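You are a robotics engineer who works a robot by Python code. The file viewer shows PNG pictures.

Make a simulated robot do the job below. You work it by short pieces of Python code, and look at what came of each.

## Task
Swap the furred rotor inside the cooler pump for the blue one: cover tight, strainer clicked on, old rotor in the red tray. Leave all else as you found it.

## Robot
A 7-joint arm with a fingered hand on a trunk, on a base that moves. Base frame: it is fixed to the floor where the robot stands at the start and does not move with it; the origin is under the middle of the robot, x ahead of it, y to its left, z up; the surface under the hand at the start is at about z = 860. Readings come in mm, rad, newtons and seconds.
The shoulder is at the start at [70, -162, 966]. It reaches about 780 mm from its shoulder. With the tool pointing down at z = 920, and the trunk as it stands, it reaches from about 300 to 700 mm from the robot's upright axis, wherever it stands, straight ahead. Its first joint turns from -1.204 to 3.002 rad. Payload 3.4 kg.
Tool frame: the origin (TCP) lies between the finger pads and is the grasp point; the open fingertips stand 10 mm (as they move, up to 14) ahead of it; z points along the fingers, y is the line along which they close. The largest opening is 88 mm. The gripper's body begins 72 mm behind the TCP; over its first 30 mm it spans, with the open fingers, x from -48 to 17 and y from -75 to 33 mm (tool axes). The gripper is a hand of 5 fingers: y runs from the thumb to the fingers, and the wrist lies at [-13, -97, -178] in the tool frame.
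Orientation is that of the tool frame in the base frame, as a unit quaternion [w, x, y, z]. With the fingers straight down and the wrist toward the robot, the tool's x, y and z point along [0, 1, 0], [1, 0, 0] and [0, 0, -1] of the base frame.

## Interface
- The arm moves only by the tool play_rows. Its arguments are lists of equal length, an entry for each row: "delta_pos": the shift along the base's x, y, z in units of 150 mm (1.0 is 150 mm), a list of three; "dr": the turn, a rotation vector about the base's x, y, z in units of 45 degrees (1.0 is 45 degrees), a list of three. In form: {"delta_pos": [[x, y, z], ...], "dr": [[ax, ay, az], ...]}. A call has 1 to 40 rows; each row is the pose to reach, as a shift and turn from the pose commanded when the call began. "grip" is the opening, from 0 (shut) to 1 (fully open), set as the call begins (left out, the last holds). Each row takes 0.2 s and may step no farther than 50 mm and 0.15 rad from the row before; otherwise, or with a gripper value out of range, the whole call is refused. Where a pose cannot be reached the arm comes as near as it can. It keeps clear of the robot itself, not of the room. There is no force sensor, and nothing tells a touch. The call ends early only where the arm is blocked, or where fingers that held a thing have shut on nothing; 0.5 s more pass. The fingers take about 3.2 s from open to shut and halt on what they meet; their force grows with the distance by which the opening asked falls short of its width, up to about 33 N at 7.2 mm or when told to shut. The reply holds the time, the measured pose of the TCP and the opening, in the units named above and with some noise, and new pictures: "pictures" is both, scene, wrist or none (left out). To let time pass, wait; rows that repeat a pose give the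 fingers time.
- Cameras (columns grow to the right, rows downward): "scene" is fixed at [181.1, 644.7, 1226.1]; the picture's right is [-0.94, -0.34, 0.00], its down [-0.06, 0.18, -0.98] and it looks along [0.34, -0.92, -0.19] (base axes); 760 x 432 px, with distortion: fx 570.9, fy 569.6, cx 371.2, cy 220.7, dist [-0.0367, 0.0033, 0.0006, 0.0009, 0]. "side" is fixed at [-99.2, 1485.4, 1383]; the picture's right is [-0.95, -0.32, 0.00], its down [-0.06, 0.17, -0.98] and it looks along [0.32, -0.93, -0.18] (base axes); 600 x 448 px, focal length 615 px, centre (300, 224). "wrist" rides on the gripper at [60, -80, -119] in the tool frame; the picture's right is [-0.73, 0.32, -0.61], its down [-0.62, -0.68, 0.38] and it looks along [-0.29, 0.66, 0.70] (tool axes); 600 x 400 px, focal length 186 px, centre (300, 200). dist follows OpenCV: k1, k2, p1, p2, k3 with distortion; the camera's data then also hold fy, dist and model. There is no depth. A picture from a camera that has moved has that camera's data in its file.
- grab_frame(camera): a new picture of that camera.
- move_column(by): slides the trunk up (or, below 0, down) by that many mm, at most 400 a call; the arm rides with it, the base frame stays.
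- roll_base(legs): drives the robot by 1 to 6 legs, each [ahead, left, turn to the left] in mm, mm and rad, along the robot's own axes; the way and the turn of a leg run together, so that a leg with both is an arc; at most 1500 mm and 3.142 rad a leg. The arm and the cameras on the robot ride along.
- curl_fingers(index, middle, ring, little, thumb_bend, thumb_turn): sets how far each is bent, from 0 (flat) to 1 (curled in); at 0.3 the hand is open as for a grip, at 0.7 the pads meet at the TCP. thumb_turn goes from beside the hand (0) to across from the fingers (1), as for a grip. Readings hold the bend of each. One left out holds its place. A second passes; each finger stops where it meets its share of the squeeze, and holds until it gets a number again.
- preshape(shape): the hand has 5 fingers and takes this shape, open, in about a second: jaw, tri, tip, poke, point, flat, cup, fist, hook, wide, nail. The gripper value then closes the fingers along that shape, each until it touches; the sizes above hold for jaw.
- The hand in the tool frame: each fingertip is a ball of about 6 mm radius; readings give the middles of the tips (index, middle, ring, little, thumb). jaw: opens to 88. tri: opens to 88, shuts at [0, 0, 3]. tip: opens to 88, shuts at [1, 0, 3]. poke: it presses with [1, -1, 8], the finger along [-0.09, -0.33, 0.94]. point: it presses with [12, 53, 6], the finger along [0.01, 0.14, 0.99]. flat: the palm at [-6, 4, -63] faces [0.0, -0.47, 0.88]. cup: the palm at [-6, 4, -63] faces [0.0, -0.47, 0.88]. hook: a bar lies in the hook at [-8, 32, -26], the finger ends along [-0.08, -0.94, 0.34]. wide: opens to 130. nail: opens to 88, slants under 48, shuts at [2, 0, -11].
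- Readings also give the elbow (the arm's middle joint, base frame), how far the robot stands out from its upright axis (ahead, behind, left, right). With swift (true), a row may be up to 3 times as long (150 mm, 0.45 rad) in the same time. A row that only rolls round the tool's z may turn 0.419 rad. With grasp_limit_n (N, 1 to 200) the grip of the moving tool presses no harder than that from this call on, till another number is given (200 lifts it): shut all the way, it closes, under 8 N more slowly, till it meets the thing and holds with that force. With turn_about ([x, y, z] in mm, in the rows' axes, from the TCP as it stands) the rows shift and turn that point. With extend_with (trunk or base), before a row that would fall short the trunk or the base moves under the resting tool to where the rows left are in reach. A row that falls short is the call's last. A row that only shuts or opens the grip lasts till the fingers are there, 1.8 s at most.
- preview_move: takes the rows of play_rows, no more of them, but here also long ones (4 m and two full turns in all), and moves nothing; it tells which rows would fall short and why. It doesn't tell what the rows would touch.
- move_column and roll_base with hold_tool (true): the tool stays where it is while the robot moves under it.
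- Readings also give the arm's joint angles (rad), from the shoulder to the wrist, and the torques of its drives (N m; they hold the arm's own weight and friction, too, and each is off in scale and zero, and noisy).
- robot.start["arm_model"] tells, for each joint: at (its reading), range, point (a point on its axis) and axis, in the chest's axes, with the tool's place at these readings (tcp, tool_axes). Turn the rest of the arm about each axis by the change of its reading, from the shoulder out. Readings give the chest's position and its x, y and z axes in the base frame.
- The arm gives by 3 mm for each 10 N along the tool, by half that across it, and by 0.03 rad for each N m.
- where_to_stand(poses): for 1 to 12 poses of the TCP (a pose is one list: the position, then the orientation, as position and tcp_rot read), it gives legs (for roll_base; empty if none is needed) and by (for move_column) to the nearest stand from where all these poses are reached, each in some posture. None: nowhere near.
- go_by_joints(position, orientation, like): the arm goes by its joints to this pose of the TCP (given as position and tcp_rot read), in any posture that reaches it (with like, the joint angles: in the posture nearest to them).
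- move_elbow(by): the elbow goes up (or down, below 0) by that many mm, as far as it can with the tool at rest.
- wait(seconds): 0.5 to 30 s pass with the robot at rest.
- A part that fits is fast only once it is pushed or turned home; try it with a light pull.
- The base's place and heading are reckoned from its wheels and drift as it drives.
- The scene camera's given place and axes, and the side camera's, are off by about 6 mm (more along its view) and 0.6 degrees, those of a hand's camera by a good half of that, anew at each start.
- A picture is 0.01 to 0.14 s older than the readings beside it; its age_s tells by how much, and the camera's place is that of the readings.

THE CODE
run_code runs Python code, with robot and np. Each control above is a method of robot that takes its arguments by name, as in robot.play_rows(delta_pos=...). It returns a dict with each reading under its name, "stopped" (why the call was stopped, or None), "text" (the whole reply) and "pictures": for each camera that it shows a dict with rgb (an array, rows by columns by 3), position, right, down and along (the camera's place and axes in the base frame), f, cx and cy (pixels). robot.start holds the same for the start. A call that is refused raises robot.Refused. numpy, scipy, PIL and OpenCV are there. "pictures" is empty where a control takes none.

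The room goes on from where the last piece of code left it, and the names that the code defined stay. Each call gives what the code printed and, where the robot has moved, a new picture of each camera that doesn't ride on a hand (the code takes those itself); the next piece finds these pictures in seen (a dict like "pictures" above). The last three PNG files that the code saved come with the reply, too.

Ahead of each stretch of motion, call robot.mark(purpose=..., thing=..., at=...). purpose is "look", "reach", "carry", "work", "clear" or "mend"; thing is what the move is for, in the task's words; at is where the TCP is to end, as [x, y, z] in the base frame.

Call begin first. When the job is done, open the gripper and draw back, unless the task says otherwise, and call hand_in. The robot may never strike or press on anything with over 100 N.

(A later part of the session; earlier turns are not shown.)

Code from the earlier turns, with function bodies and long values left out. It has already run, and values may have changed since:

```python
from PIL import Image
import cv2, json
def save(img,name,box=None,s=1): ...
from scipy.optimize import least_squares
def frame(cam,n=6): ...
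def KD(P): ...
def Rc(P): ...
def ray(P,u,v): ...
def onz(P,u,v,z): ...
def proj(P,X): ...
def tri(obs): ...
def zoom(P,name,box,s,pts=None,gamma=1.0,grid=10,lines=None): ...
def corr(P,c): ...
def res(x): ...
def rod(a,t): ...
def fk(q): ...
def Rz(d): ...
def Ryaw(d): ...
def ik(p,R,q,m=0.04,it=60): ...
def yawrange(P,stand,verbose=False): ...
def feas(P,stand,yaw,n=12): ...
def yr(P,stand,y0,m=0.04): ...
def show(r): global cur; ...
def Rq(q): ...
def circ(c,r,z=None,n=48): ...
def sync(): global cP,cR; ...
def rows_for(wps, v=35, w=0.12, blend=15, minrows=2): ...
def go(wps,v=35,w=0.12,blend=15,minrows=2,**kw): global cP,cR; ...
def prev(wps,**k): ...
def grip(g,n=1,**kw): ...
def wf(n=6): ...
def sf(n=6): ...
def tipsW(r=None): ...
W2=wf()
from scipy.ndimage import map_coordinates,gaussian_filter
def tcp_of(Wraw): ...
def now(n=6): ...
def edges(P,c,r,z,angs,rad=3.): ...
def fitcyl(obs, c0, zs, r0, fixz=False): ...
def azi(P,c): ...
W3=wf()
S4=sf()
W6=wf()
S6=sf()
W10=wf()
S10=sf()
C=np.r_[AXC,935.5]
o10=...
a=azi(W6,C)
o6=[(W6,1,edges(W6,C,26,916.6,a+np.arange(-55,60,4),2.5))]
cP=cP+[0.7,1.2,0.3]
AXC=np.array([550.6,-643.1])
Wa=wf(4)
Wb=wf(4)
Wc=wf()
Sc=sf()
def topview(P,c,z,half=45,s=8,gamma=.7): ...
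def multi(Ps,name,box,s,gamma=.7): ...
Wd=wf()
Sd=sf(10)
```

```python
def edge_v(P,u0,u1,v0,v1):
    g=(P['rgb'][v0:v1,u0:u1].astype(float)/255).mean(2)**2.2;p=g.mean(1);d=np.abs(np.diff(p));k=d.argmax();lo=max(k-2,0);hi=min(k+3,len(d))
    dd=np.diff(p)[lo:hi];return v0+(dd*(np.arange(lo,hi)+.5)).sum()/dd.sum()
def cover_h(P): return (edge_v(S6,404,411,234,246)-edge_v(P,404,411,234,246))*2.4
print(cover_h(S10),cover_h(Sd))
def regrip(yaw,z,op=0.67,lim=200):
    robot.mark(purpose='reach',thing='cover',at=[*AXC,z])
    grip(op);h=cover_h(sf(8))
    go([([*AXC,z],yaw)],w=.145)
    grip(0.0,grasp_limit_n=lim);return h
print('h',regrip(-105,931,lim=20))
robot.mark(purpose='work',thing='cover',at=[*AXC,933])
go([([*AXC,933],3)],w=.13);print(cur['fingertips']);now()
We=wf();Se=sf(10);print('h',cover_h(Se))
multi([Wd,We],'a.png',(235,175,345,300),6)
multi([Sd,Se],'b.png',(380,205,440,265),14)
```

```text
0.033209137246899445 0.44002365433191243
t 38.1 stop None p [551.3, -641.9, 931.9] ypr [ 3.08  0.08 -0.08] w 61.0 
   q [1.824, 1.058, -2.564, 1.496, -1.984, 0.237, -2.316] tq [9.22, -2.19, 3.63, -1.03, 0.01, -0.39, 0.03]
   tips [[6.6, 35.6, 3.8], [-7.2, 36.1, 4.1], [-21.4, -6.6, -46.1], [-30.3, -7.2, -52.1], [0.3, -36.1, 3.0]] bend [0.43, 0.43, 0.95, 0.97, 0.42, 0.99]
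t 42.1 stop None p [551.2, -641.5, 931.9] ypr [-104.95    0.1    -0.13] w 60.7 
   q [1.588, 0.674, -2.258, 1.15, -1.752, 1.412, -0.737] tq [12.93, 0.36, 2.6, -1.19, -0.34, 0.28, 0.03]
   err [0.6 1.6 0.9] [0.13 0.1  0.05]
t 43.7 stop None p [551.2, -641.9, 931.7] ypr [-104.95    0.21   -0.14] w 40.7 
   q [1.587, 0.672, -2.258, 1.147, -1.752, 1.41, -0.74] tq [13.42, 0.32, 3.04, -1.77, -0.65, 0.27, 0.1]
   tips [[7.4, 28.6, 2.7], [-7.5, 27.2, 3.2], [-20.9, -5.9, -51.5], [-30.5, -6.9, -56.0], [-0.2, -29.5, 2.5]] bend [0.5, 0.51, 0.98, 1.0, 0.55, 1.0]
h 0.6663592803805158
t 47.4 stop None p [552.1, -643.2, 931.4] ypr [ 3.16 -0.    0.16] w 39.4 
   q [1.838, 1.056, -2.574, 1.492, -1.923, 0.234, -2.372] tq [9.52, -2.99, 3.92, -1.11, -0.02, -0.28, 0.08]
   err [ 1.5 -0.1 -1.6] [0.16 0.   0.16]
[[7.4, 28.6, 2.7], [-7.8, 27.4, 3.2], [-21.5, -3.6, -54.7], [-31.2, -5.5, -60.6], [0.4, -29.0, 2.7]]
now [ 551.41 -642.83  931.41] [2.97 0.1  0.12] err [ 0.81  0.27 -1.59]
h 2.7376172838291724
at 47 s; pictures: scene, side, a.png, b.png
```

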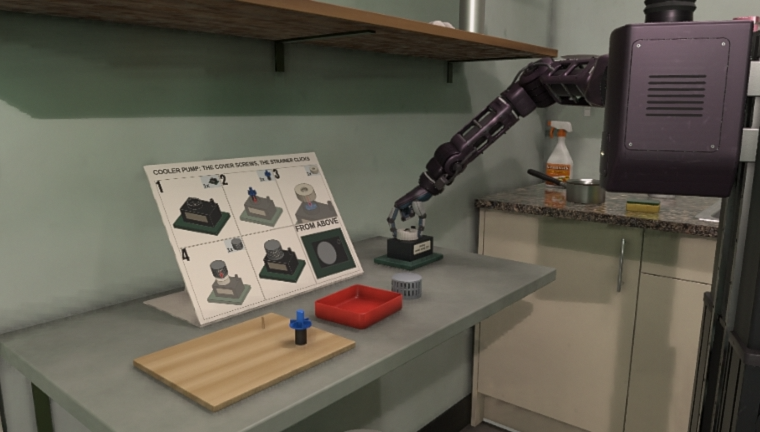

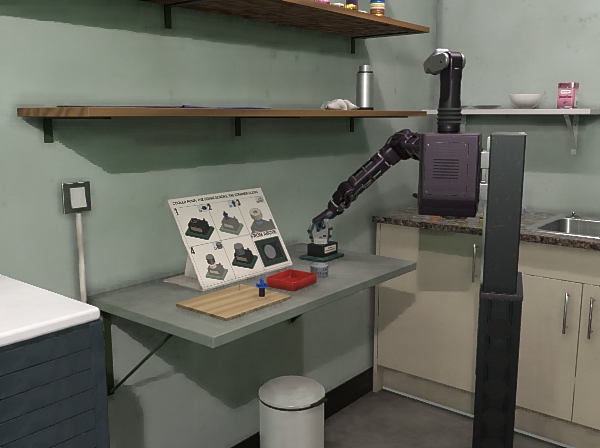

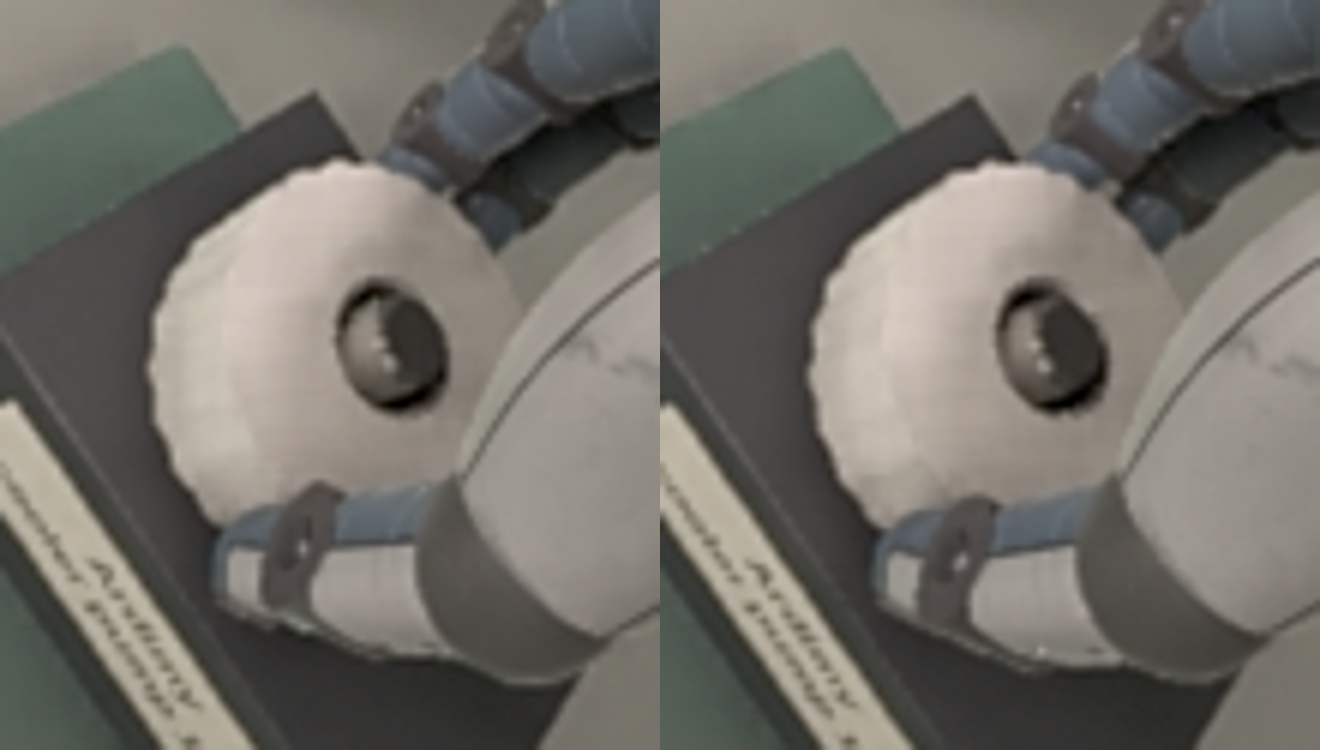

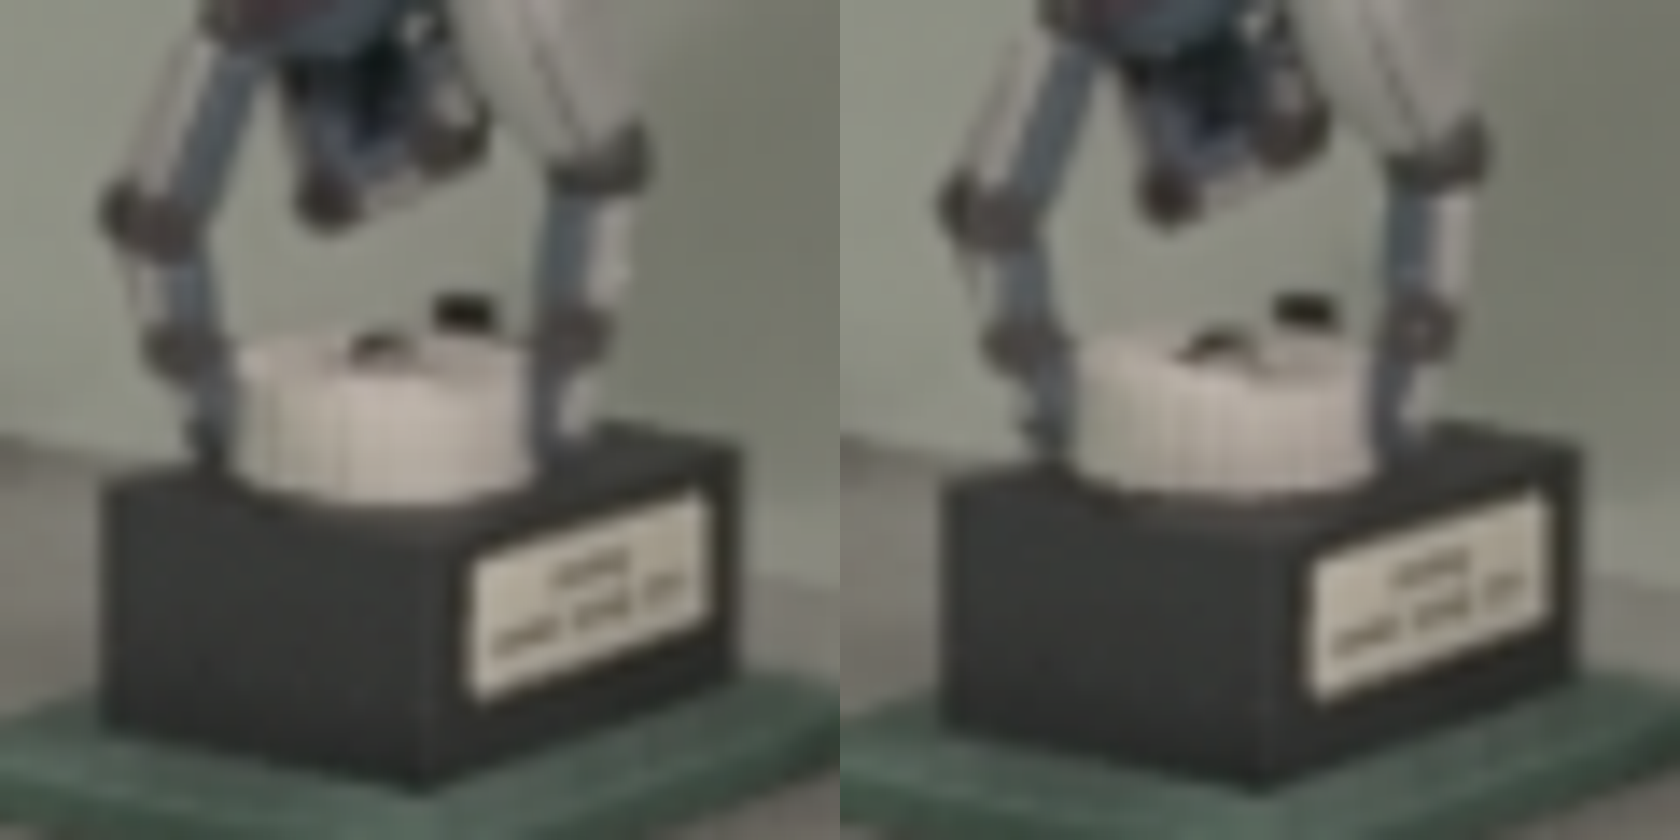

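```python
go([([*AXC,936.5],3)],v=2);print(cur['fingertips']);now()
Wf=wf();Sf=sf(10);print('h',cover_h(Sf))
multi([We,Wf],'a.png',(235,175,345,300),6)
multi([Se,Sf],'b.png',(370,205,450,275),11)
```

```text
t 48.5 stop None p [552.7, -642.9, 932.4] ypr [3.08 0.16 0.17] w 40.1 
   q [1.761, 1.103, -2.436, 1.492, -1.908, 0.297, -2.454] tq [12.45, -1.72, 4.82, -1.95, -0.07, -0.42, 0.0]
   err [ 2.1  0.2 -4.1] [0.16 0.17 0.08]
[[6.9, 28.4, 3.2], [-7.8, 27.4, 4.3], [-21.5, -3.6, -54.7], [-31.2, -5.5, -60.6], [-0.3, -28.9, 1.9]]
now [ 551.32 -643.93  931.62] [2.87 0.19 0.19] err [ 0.72 -0.83 -4.88]
h 2.5220013623235444
at 49 s; pictures: scene, side, a.png, b.png
```

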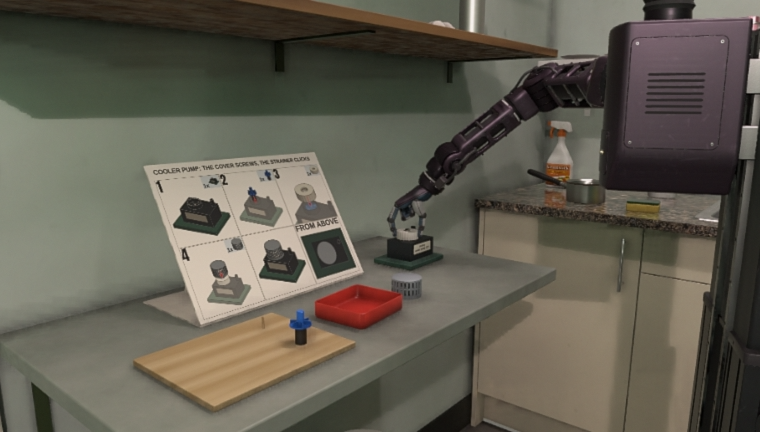

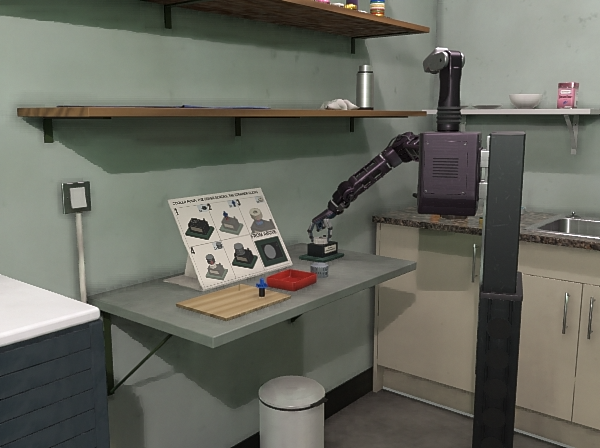

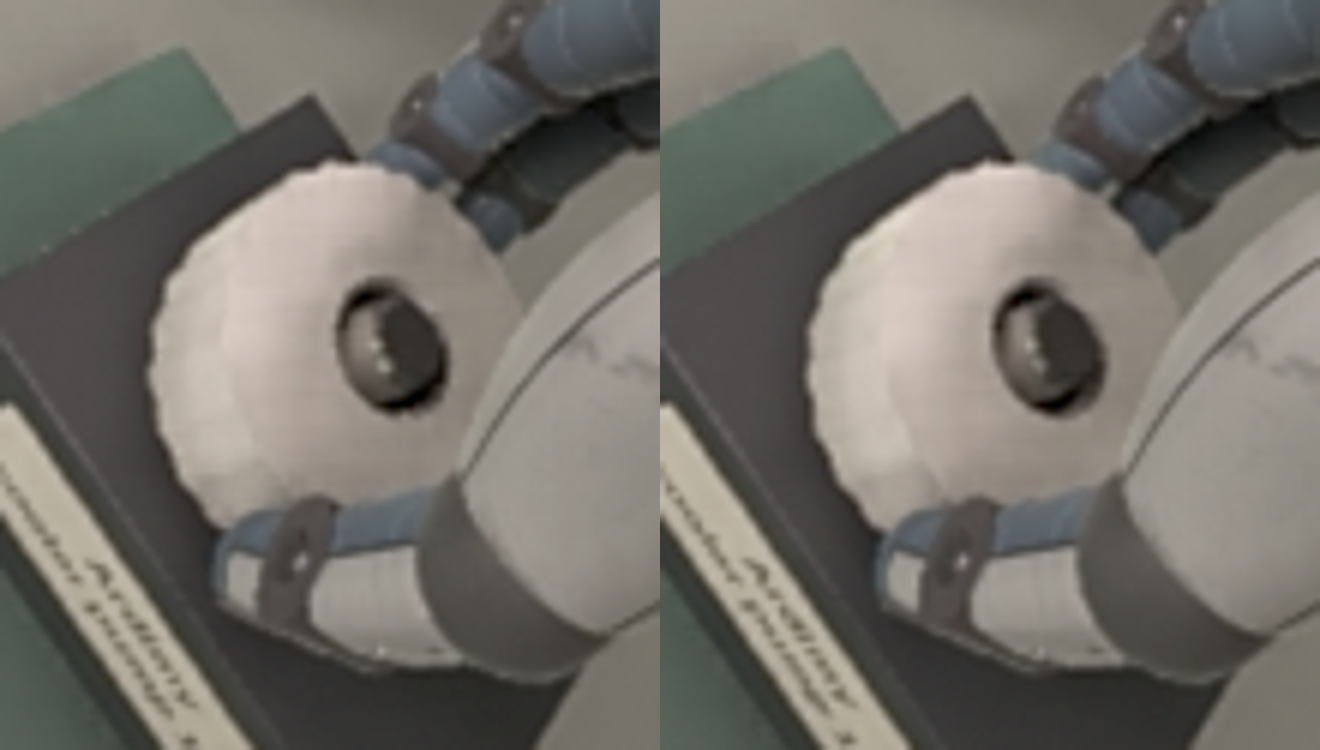

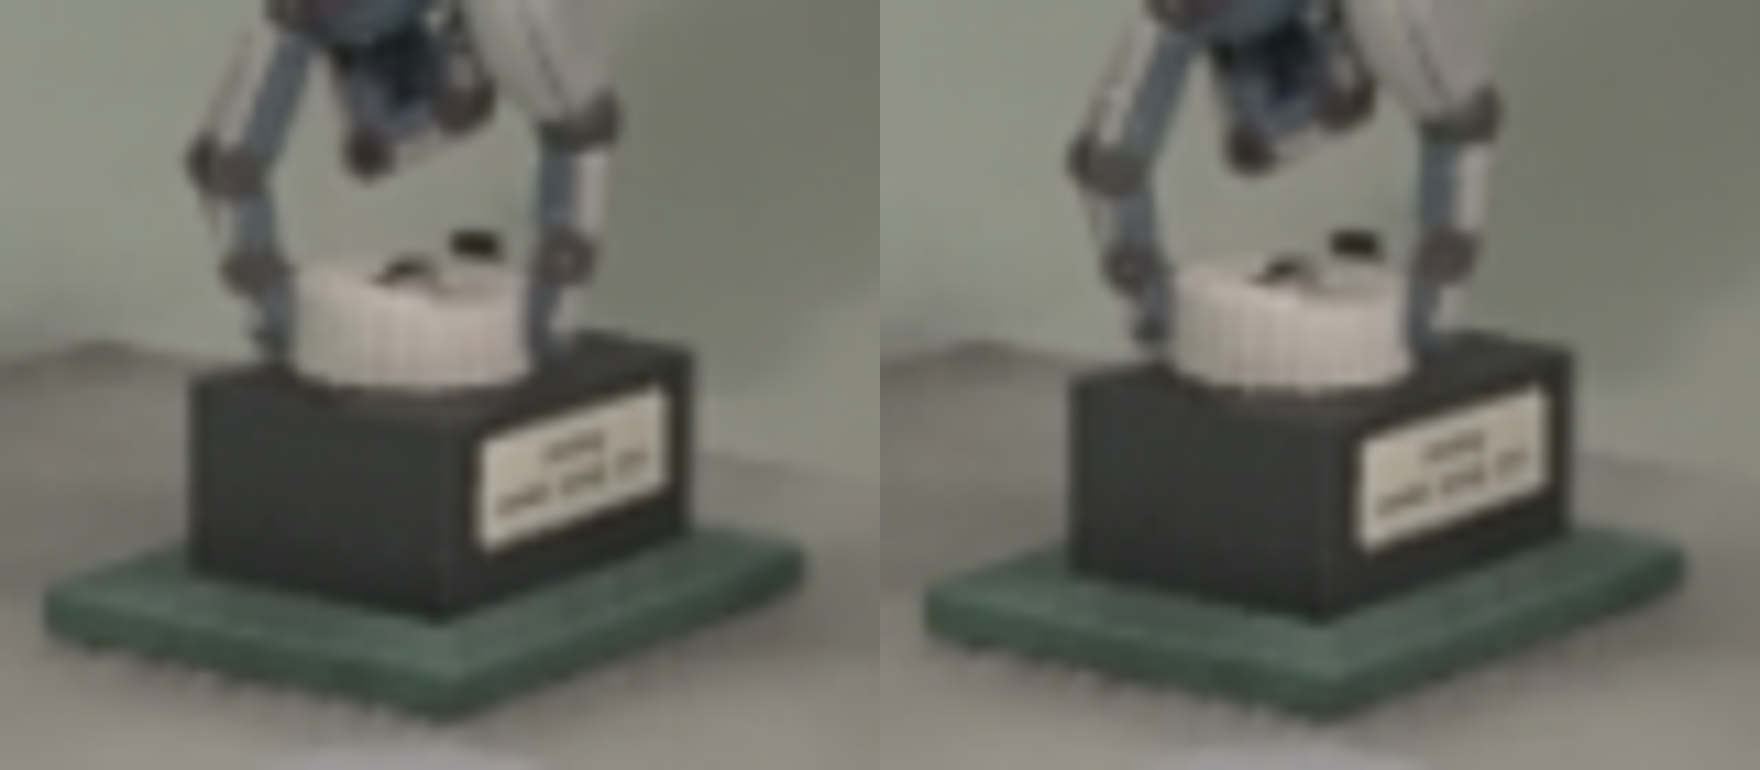

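```python
def regrip(yaw,z,op=0.67,lim=200):
    robot.mark(purpose='reach',thing='cover',at=[*AXC,z])
    go([([*AXC,z],cR)],minrows=4,grip=op);h=cover_h(sf(8))
    go([([*AXC,z],yaw)],w=.145)
    grip(0.0,grasp_limit_n=lim);return h
print('h',regrip(-105,931.5,lim=16))
robot.mark(purpose='work',thing='cover',at=[*AXC,936])
go([([*AXC,936],3)],w=.13);print(cur['fingertips']);now()
Wg=wf();Sg=sf(10);print('h',cover_h(Sg))
multi([Wf,Wg],'a.png',(235,175,345,300),6)
multi([Sf,Sg],'b.png',(370,205,450,275),11)
```

```text
t 50.1 stop None p [551.1, -642.5, 933.5] ypr [3.08 0.07 0.25] w 60.5 
   q [1.709, 1.133, -2.334, 1.494, -1.897, 0.346, -2.51] tq [9.34, -1.22, 3.95, -0.79, -0.1, -0.41, 0.1]
   err [0.5 0.6 2. ] [0.24 0.09 0.08]
t 53.5 stop None p [551.3, -641.7, 933.3] ypr [-105.06    0.23   -0.03] w 60.5 
   q [1.595, 0.677, -2.258, 1.155, -1.751, 1.414, -0.738] tq [11.96, -0.88, 2.82, -1.41, -0.27, 0.38, -0.02]
   err [0.7 1.4 1.8] [ 0.23 -0.03 -0.06]
t 55.1 stop None p [551.1, -641.9, 933.0] ypr [-104.93    0.23   -0.03] w 42.5 
   q [1.593, 0.677, -2.258, 1.155, -1.752, 1.415, -0.738] tq [13.11, 0.35, 2.79, -1.54, -0.27, 0.5, 0.0]
   tips [[8.1, 26.8, 3.7], [-7.2, 27.0, 3.3], [-20.7, -6.3, -50.9], [-30.0, -7.0, -55.7], [-0.1, -29.9, 3.6]] bend [0.5, 0.51, 0.98, 0.99, 0.51, 1.0]
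h 2.566658294703734
t 58.7 stop None p [553.8, -644.0, 933.5] ypr [ 2.92 -0.09  0.24] w 41.8 
   q [1.841, 1.063, -2.569, 1.497, -1.932, 0.237, -2.367] tq [10.86, -2.04, 4.75, -2.12, -0.05, -0.34, -0.04]
   err [ 3.2 -0.9 -2.5] [ 0.25 -0.07 -0.08]
[[6.1, 28.9, 3.3], [-7.5, 26.7, 4.4], [-21.4, -4.4, -54.9], [-30.8, -4.8, -59.0], [1.1, -29.6, 3.3]]
now [ 552.48 -643.25  932.68] [ 2.9  -0.22  0.29] err [ 1.88 -0.15 -3.32]
h 3.0109981681821862
at 59 s; pictures: scene, side, a.png, b.png
```

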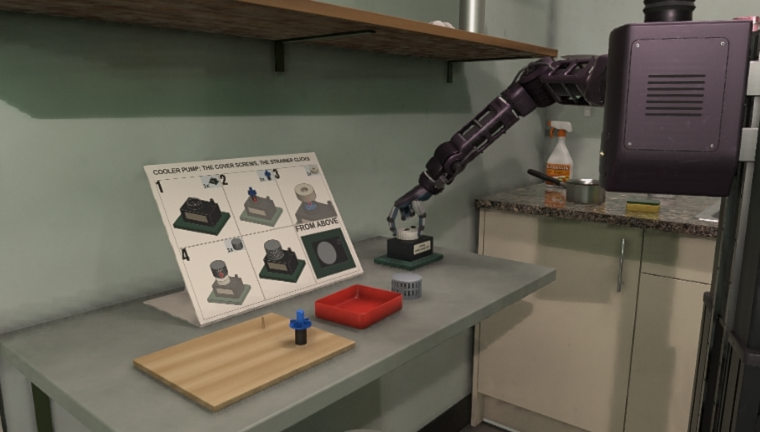

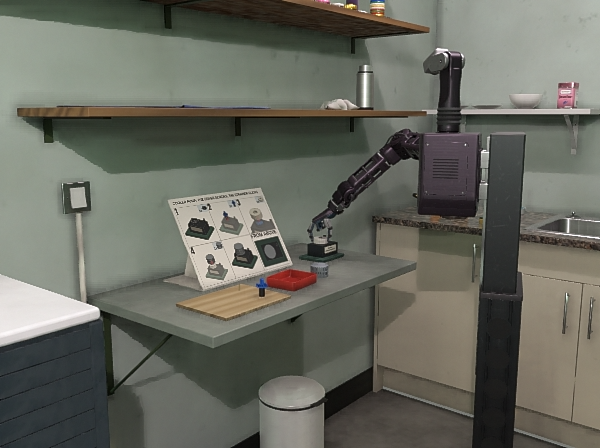

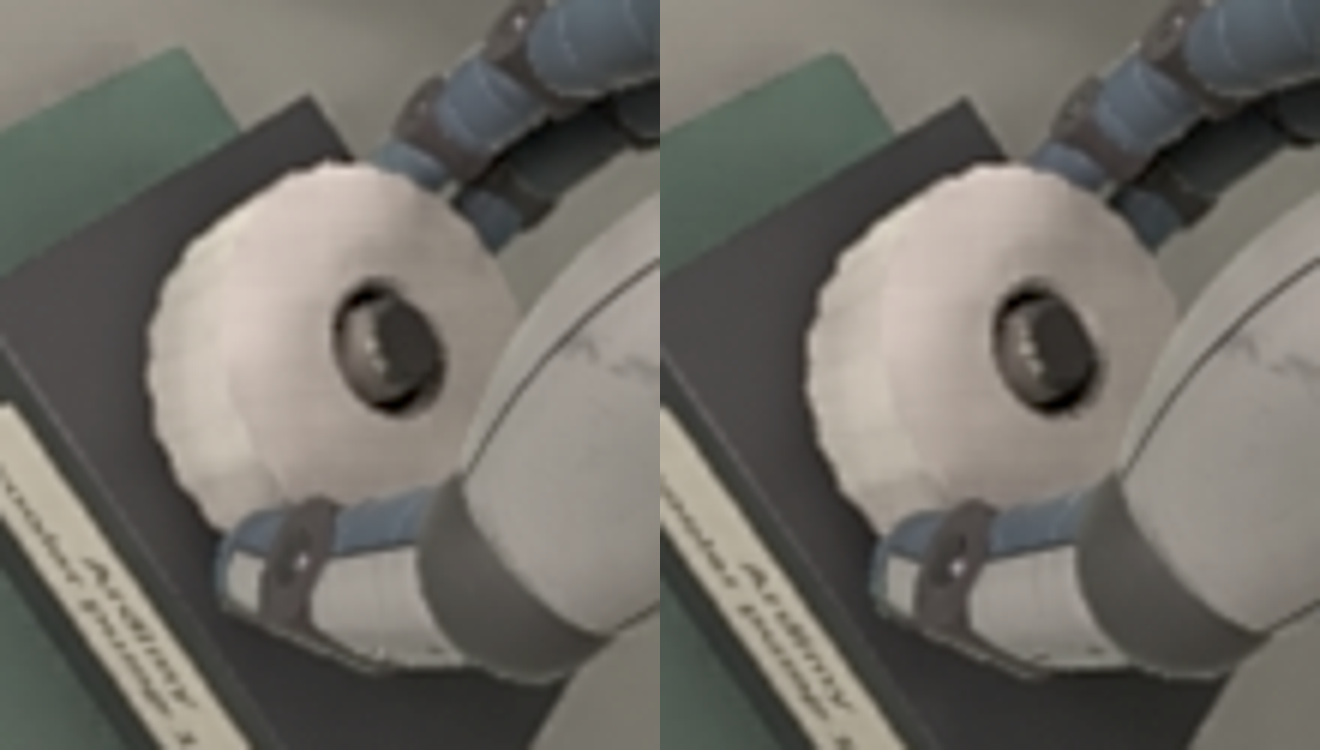

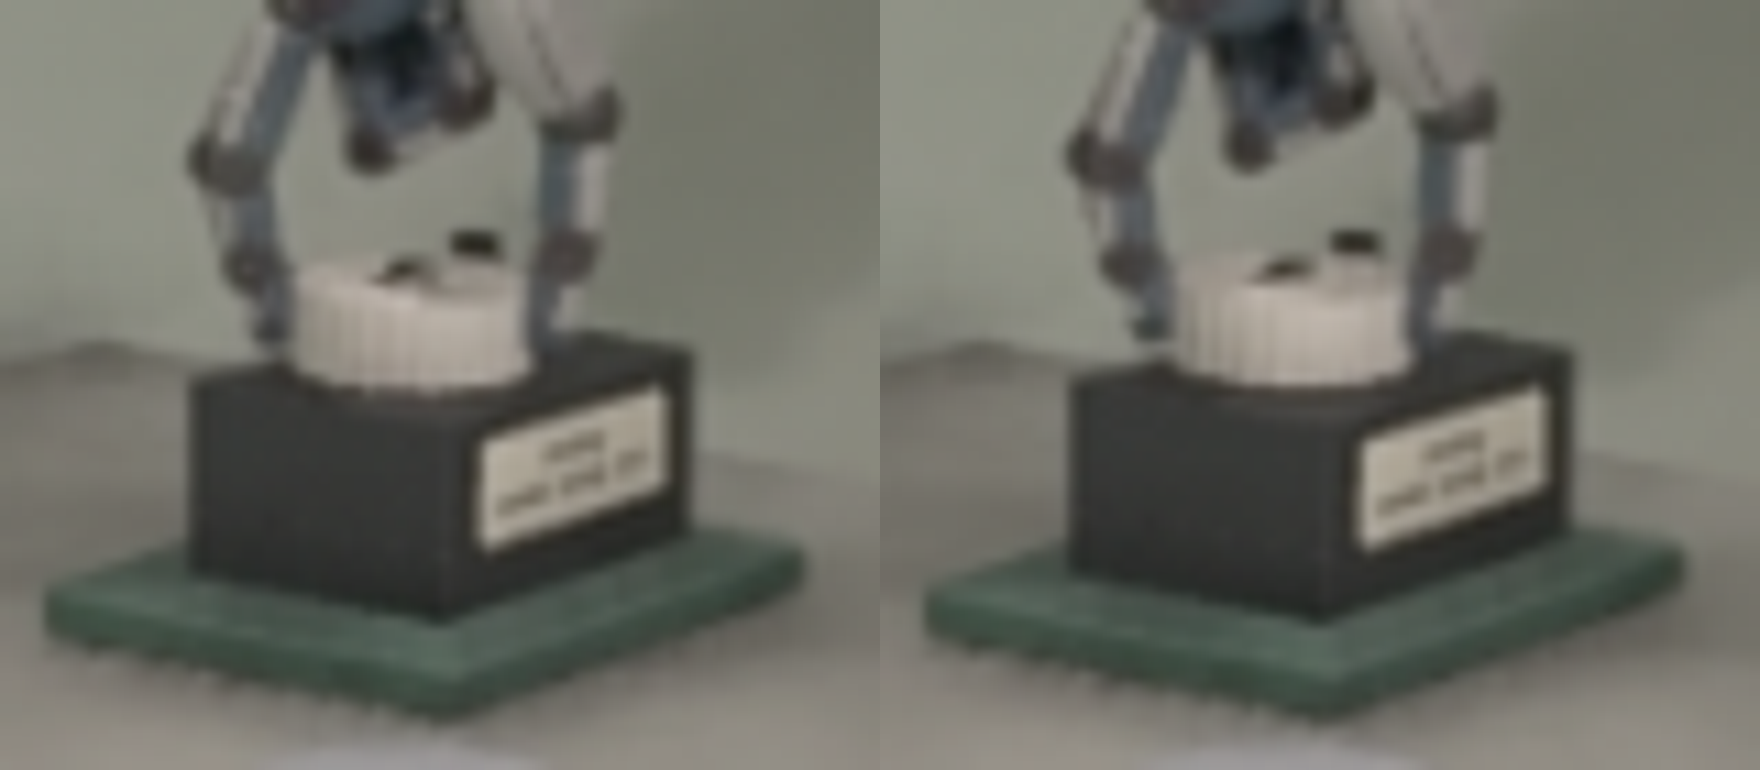

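```python
print('h',regrip(-105,932.3,lim=16))
robot.mark(purpose='work',thing='cover',at=[*AXC,937.5])
go([([*AXC,937.5],3)],w=.13);print(cur['fingertips']);now()
Wh=wf();Sh=sf(10);print('h',cover_h(Sh))
multi([Wg,Wh],'a.png',(235,175,345,300),6)
multi([Sg,Sh],'b.png',(370,205,450,275),11)
```

```text
t 60.4 stop None p [551.7, -642.8, 932.6] ypr [ 2.75 -0.25  0.4 ] w 60.7 
   q [1.765, 1.11, -2.429, 1.499, -1.92, 0.302, -2.443] tq [8.89, -1.74, 4.27, -0.72, -0.07, -0.44, 0.08]
   err [1.1 0.3 0.3] [ 0.41 -0.23 -0.25]
t 63.8 stop None p [551.7, -642.3, 932.9] ypr [-104.82    0.03    0.23] w 61.1 
   q [1.6, 0.674, -2.267, 1.159, -1.751, 1.412, -0.73] tq [13.08, -0.68, 2.67, -1.46, -0.19, 0.42, 0.06]
   err [1.1 0.8 0.6] [-0.03 -0.23  0.18]
t 65.3 stop None p [551.3, -642.9, 932.5] ypr [-104.82   -0.1     0.13] w 42.7 
   q [1.599, 0.675, -2.267, 1.159, -1.754, 1.412, -0.731] tq [12.38, -0.19, 2.84, -1.52, -0.24, 0.39, -0.01]
   tips [[8.6, 26.9, 3.4], [-7.1, 27.3, 3.3], [-19.5, -5.9, -51.2], [-30.0, -7.6, -55.2], [1.4, -30.2, 2.8]] bend [0.51, 0.51, 0.98, 1.0, 0.5, 1.0]
h 3.017736388321441
t 69.0 stop None p [550.7, -642.8, 933.6] ypr [3.32 0.32 0.01] w 41.2 
   q [1.71, 1.145, -2.314, 1.51, -1.897, 0.367, -2.525] tq [10.66, 0.55, 4.86, -2.49, -0.37, -0.03, -0.12]
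   err [ 0.1  0.3 -3.9] [-0.01  0.32  0.32]
[[8.6, 26.9, 3.4], [-7.7, 27.6, 4.4], [-20.7, -3.6, -54.6], [-30.5, -4.9, -60.2], [-1.2, -30.0, 1.8]]
now [ 550.03 -642.1   934.18] [3.36 0.13 0.01] err [-0.57  1.   -3.32]
h 4.752489121147596
at 69 s; pictures: scene, side, a.png, b.png
```

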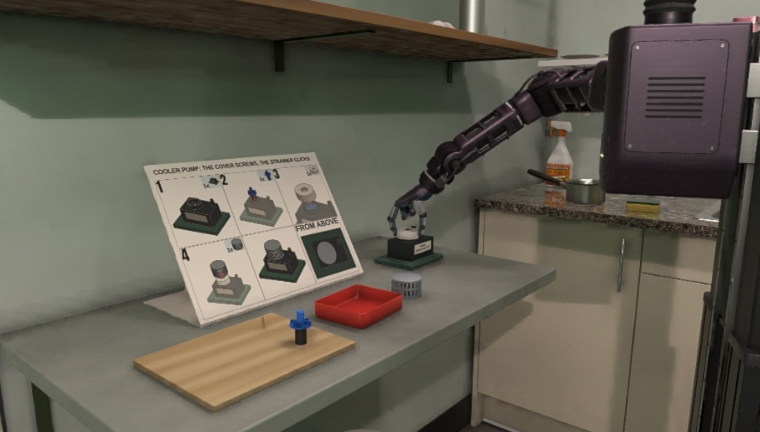

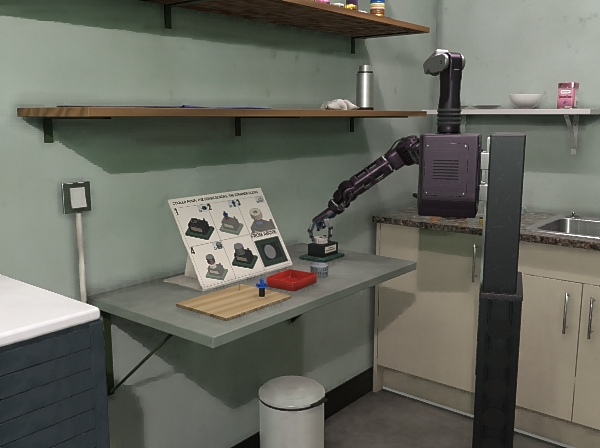

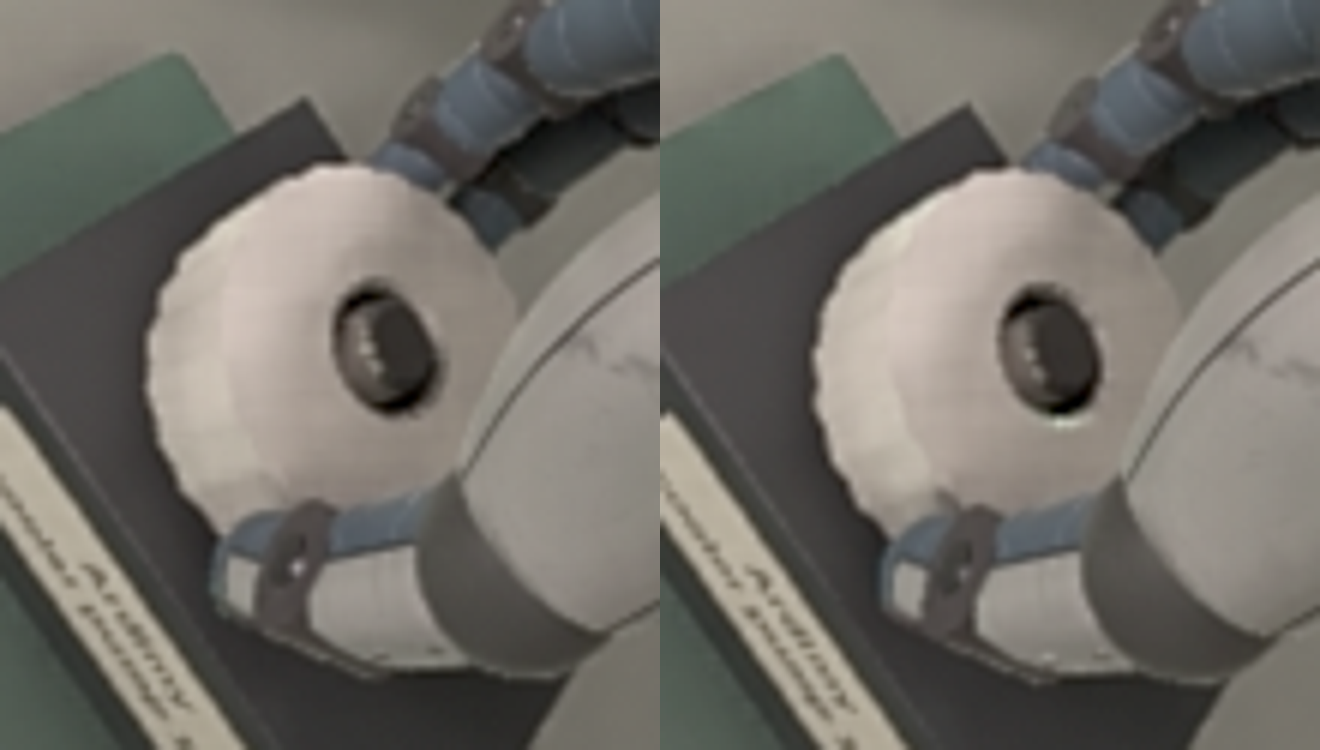

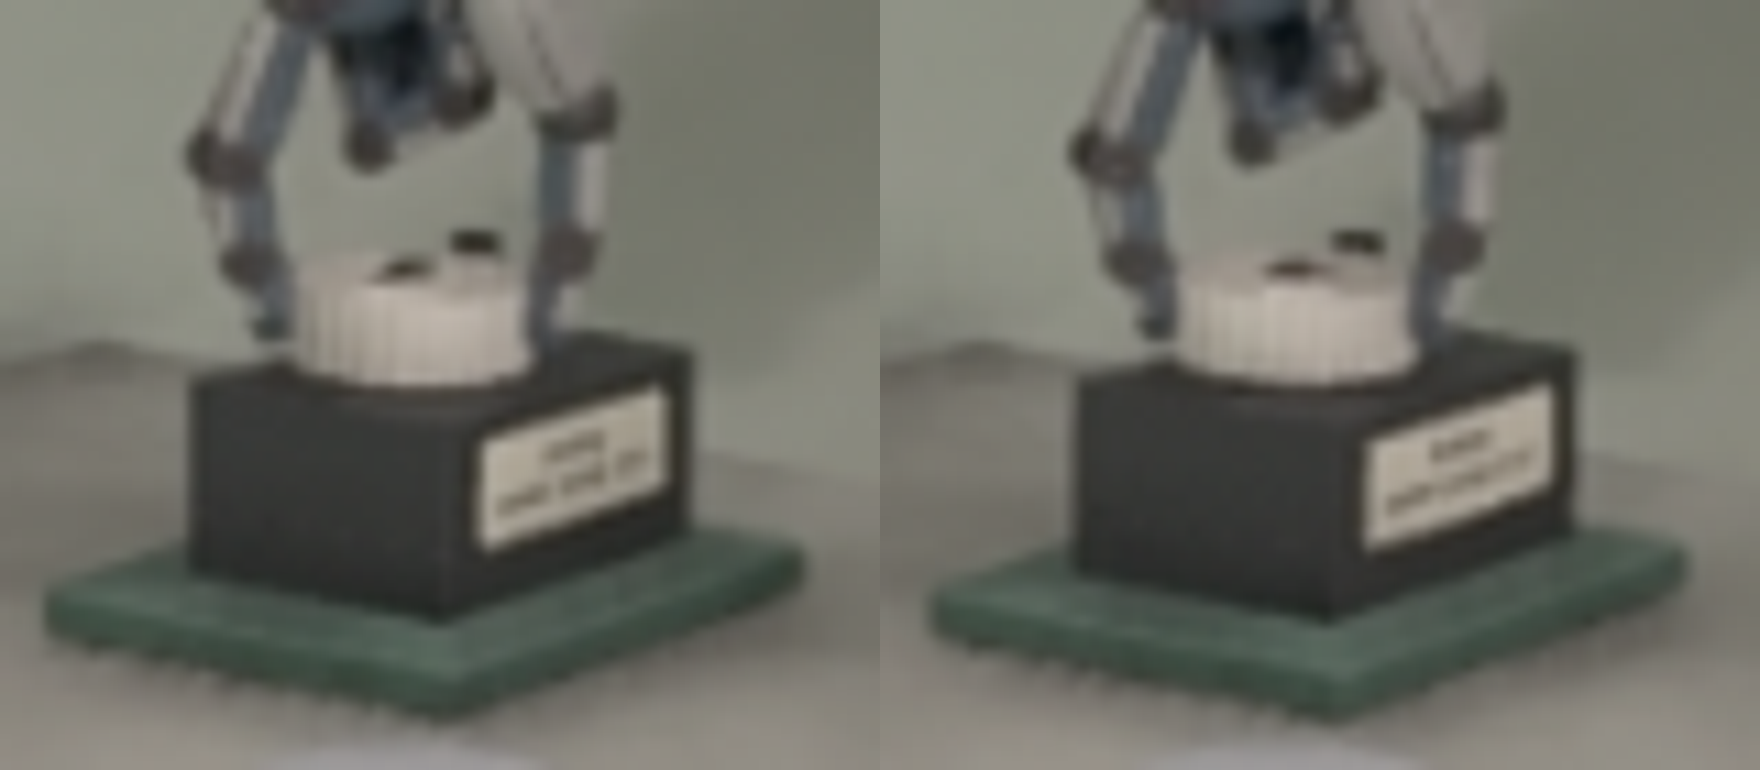

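```python
robot.mark(purpose='reach',thing='cover',at=[*AXC,933.3])
go([([*AXC,933.3],cR)],minrows=4,grip=0.68);now()
Wi=wf();Si=sf(10);print('h',cover_h(Si))
def fitcover(P,h,c=None):
    c=AXC if c is None else c
    for rad in (3,1.8):
        a=azi(P,c);o=[(P,0,edges(P,c,25.8,935.8+h,a+180+np.arange(-25,90,3),rad)),(P,1,edges(P,c,25.8,916.6+h,a+np.arange(-75,35,3),rad))]
        x,e=fitcyl(o,c,[935.8+h,916.6+h],26,True);c=x[:2]
    return x,round(e,2)
for P,h in [(W10,0),(Wa,0),(Wd,1.1),(We,2.2),(Wg,3.3),(Wh,4.4),(Wi,4.4)]: print(fitcover(P,h))
def shift(A,B,box):
    x0,y0,x1,y1=box;a=A['rgb'].astype(np.float32).mean(2);b=B['rgb'].astype(np.float32).mean(2)
    a=gaussian_filter(a,.7);b=gaussian_filter(b,.7);yy,xx=np.mgrid[y0:y1,x0:x1]
    s=least_squares(lambda x:(map_coordinates(b,[yy+x[1],xx+x[0]],order=3)*x[2]+x[3]-a[yy,xx]).ravel().astype(float),[0.1,0.1,1,0],diff_step=1e-2);return s.x[:2]
def pumpshift(P,ref=None):
    ref=ref or S6
    print('pump px shift L,label,R',shift(ref,P,(369,245,395,266)),shift(ref,P,(410,243,436,258)),shift(ref,P,(430,248,447,264)))
pumpshift(Sg);pumpshift(Si)
multi([Wh,Wi],'a.png',(235,175,345,300),6)
multi([S6,Si],'b.png',(370,205,450,275),11)
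```

```text
t 70.9 stop None p [550.4, -643.8, 933.7] ypr [3.08 0.16 0.  ] w 61.4 
   q [1.705, 1.141, -2.318, 1.497, -1.887, 0.36, -2.531] tq [8.81, -1.91, 4.1, -0.88, 0.05, -0.51, -0.03]
   err [-0.2 -0.7  0.4] [-0.    0.16  0.08]
now [ 550.53 -644.89  932.68] [ 2.97  0.14 -0.01] err [-0.07 -1.79 -0.62]
h 4.842860777630835
(array([ 550.2 , -642.67,   25.97]), np.float64(0.21))
(array([ 549.54, -642.84,   25.75]), np.float64(0.21))
(array([ 551.83, -643.6 ,   26.1 ]), np.float64(0.2))
(array([ 552.19, -642.19,   25.77]), np.float64(0.19))
(array([ 552.8 , -642.45,   25.8 ]), np.float64(0.17))
(array([ 550.78, -642.48,   25.75]), np.float64(0.2))
(array([ 550.41, -643.31,   25.64]), np.float64(0.23))
pump px shift L,label,R [-0.02 -0.1 ] [-0.1  -0.06] [-0.1  -0.19]
pump px shift L,label,R [ 0.5  -0.11] [ 0.59 -0.12] [ 0.35 -0.17]
at 71 s; pictures: scene, side, a.png, b.png
```

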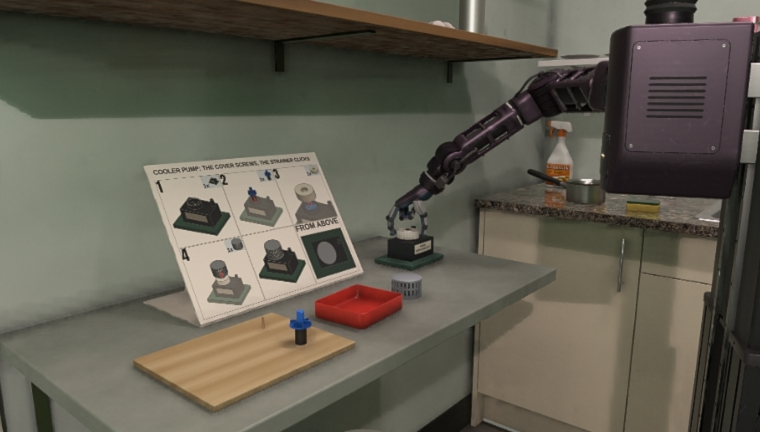

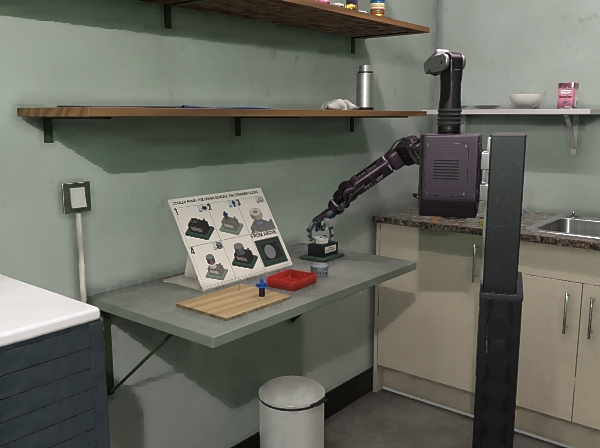

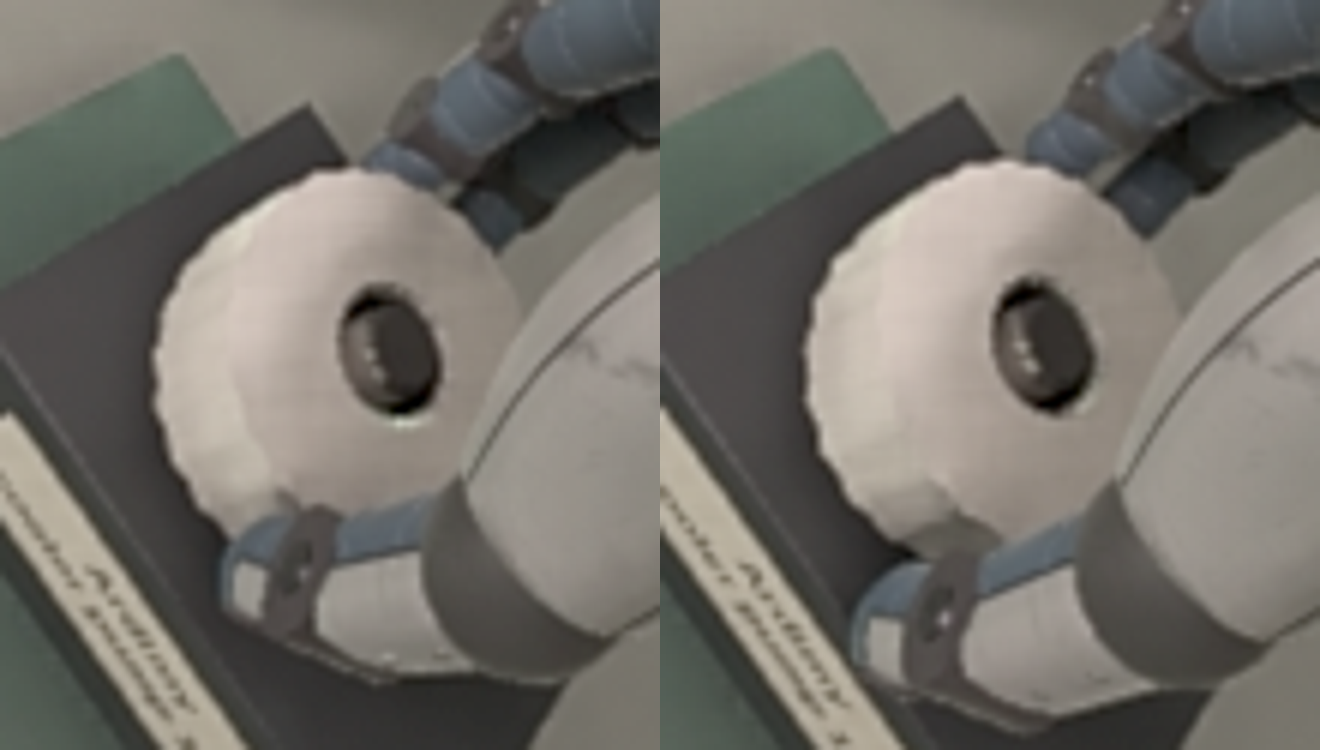

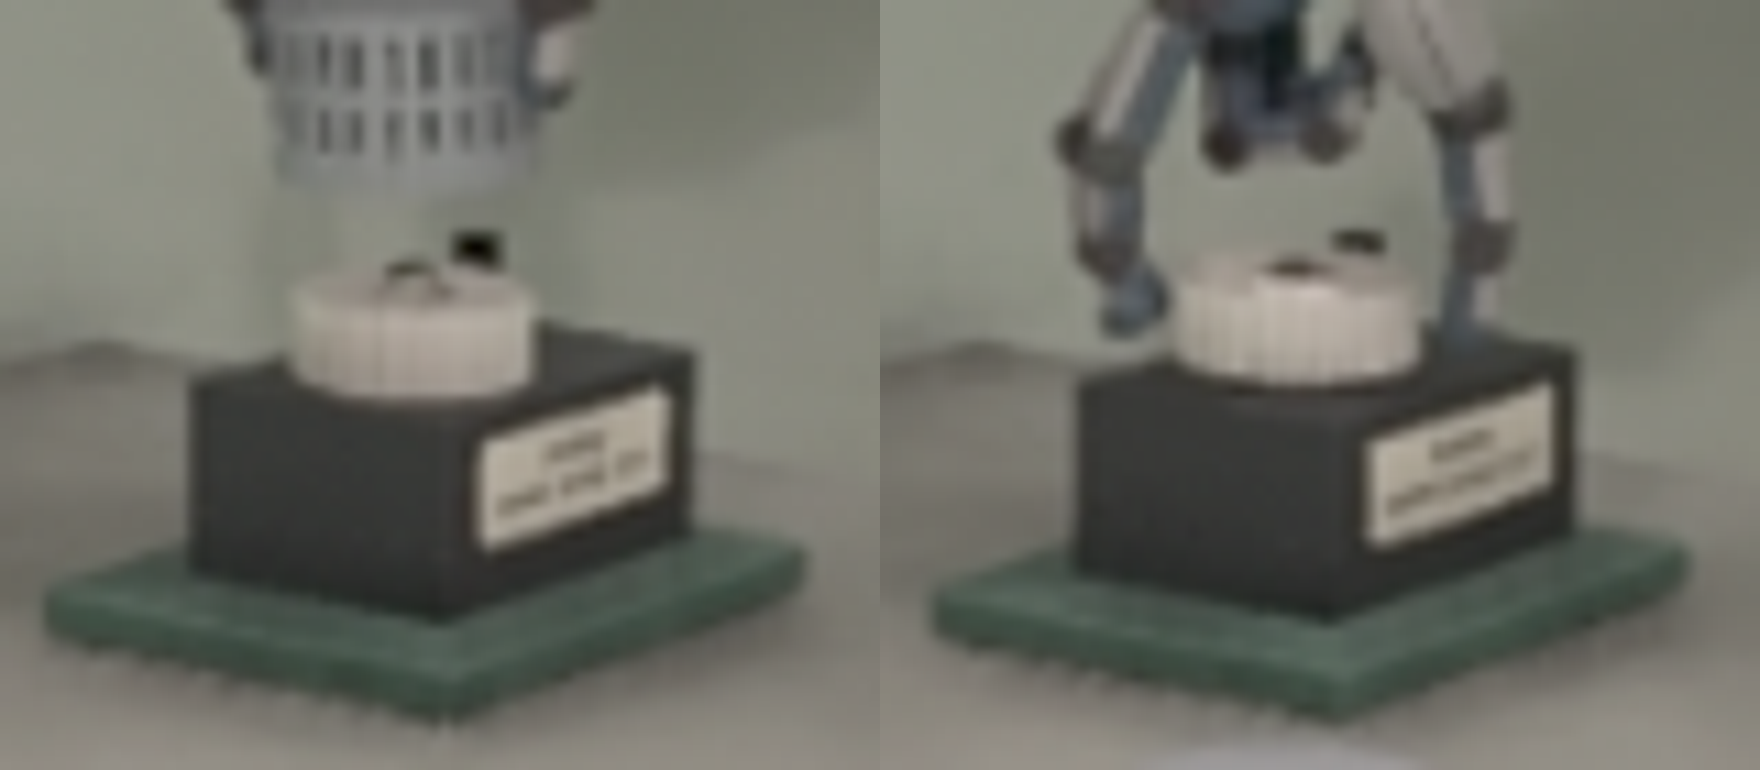

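```python
cP=cP+[0.6,0.7,0.2];AXC=np.array([549.7,-642.3])
go([([*AXC,933.8],-105)],w=.145);Wj=wf(4);print(fitcover(Wj,4.4));now()
grip(0.0,grasp_limit_n=14)
robot.mark(purpose='work',thing='cover',at=[*AXC,937])
go([([*AXC,937],3)],w=.13);print(cur['fingertips']);now()
Wk=wf();Sk=sf(10);print('h',cover_h(Sk));pumpshift(Sk)
multi([Wh,Wk],'a.png',(235,175,345,300),6)
multi([Sh,Sk],'b.png',(370,205,450,275),11)
```

```text
t 74.3 stop None p [549.2, -642.5, 934.0] ypr [-104.82    0.13    0.1 ] w 60.7 
   q [1.602, 0.688, -2.253, 1.173, -1.761, 1.424, -0.733] tq [11.95, -0.43, 3.07, -1.65, -0.3, 0.33, 0.01]
   err [-0.5 -0.2  0.2] [ 0.1  -0.13  0.18]
(array([ 548.92, -644.4 ,   25.8 ]), np.float64(0.22))
now [ 548.71 -643.83  933.52] [-105.     -0.06    0.13] err [-0.99 -1.53 -0.28]
t 75.9 stop None p [549.2, -642.4, 933.6] ypr [-104.82    0.11   -0.01] w 43.5 
   q [1.6, 0.688, -2.253, 1.173, -1.763, 1.422, -0.735] tq [12.94, 0.33, 2.77, -1.8, -0.43, 0.36, 0.06]
   tips [[6.7, 27.1, 3.1], [-7.4, 27.4, 2.3], [-21.1, -6.0, -50.0], [-30.0, -6.4, -55.3], [-1.6, -30.0, 2.3]] bend [0.51, 0.51, 0.98, 0.99, 0.5, 1.0]
t 79.5 stop None p [549.2, -643.4, 935.5] ypr [ 2.92 -0.32 -0.01] w 42.4 
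   q [1.824, 1.103, -2.498, 1.522, -1.953, 0.29, -2.391] tq [11.49, -3.02, 4.96, -1.36, 0.01, -0.69, 0.01]
   err [-0.5 -1.1 -1.5] [ 0.01 -0.32 -0.08]
[[8.0, 27.6, 3.7], [-7.6, 27.4, 3.2], [-21.1, -3.9, -54.7], [-31.0, -2.9, -60.0], [-1.6, -30.0, 2.3]]
now [ 549.41 -643.6   935.34] [ 2.86 -0.43  0.04] err [-0.29 -1.3  -1.66]
h 5.433661692115401
pump px shift L,label,R [ 0.5  -0.11] [ 0.58 -0.12] [ 0.34 -0.17]
at 79 s; pictures: scene, side, a.png, b.png
```

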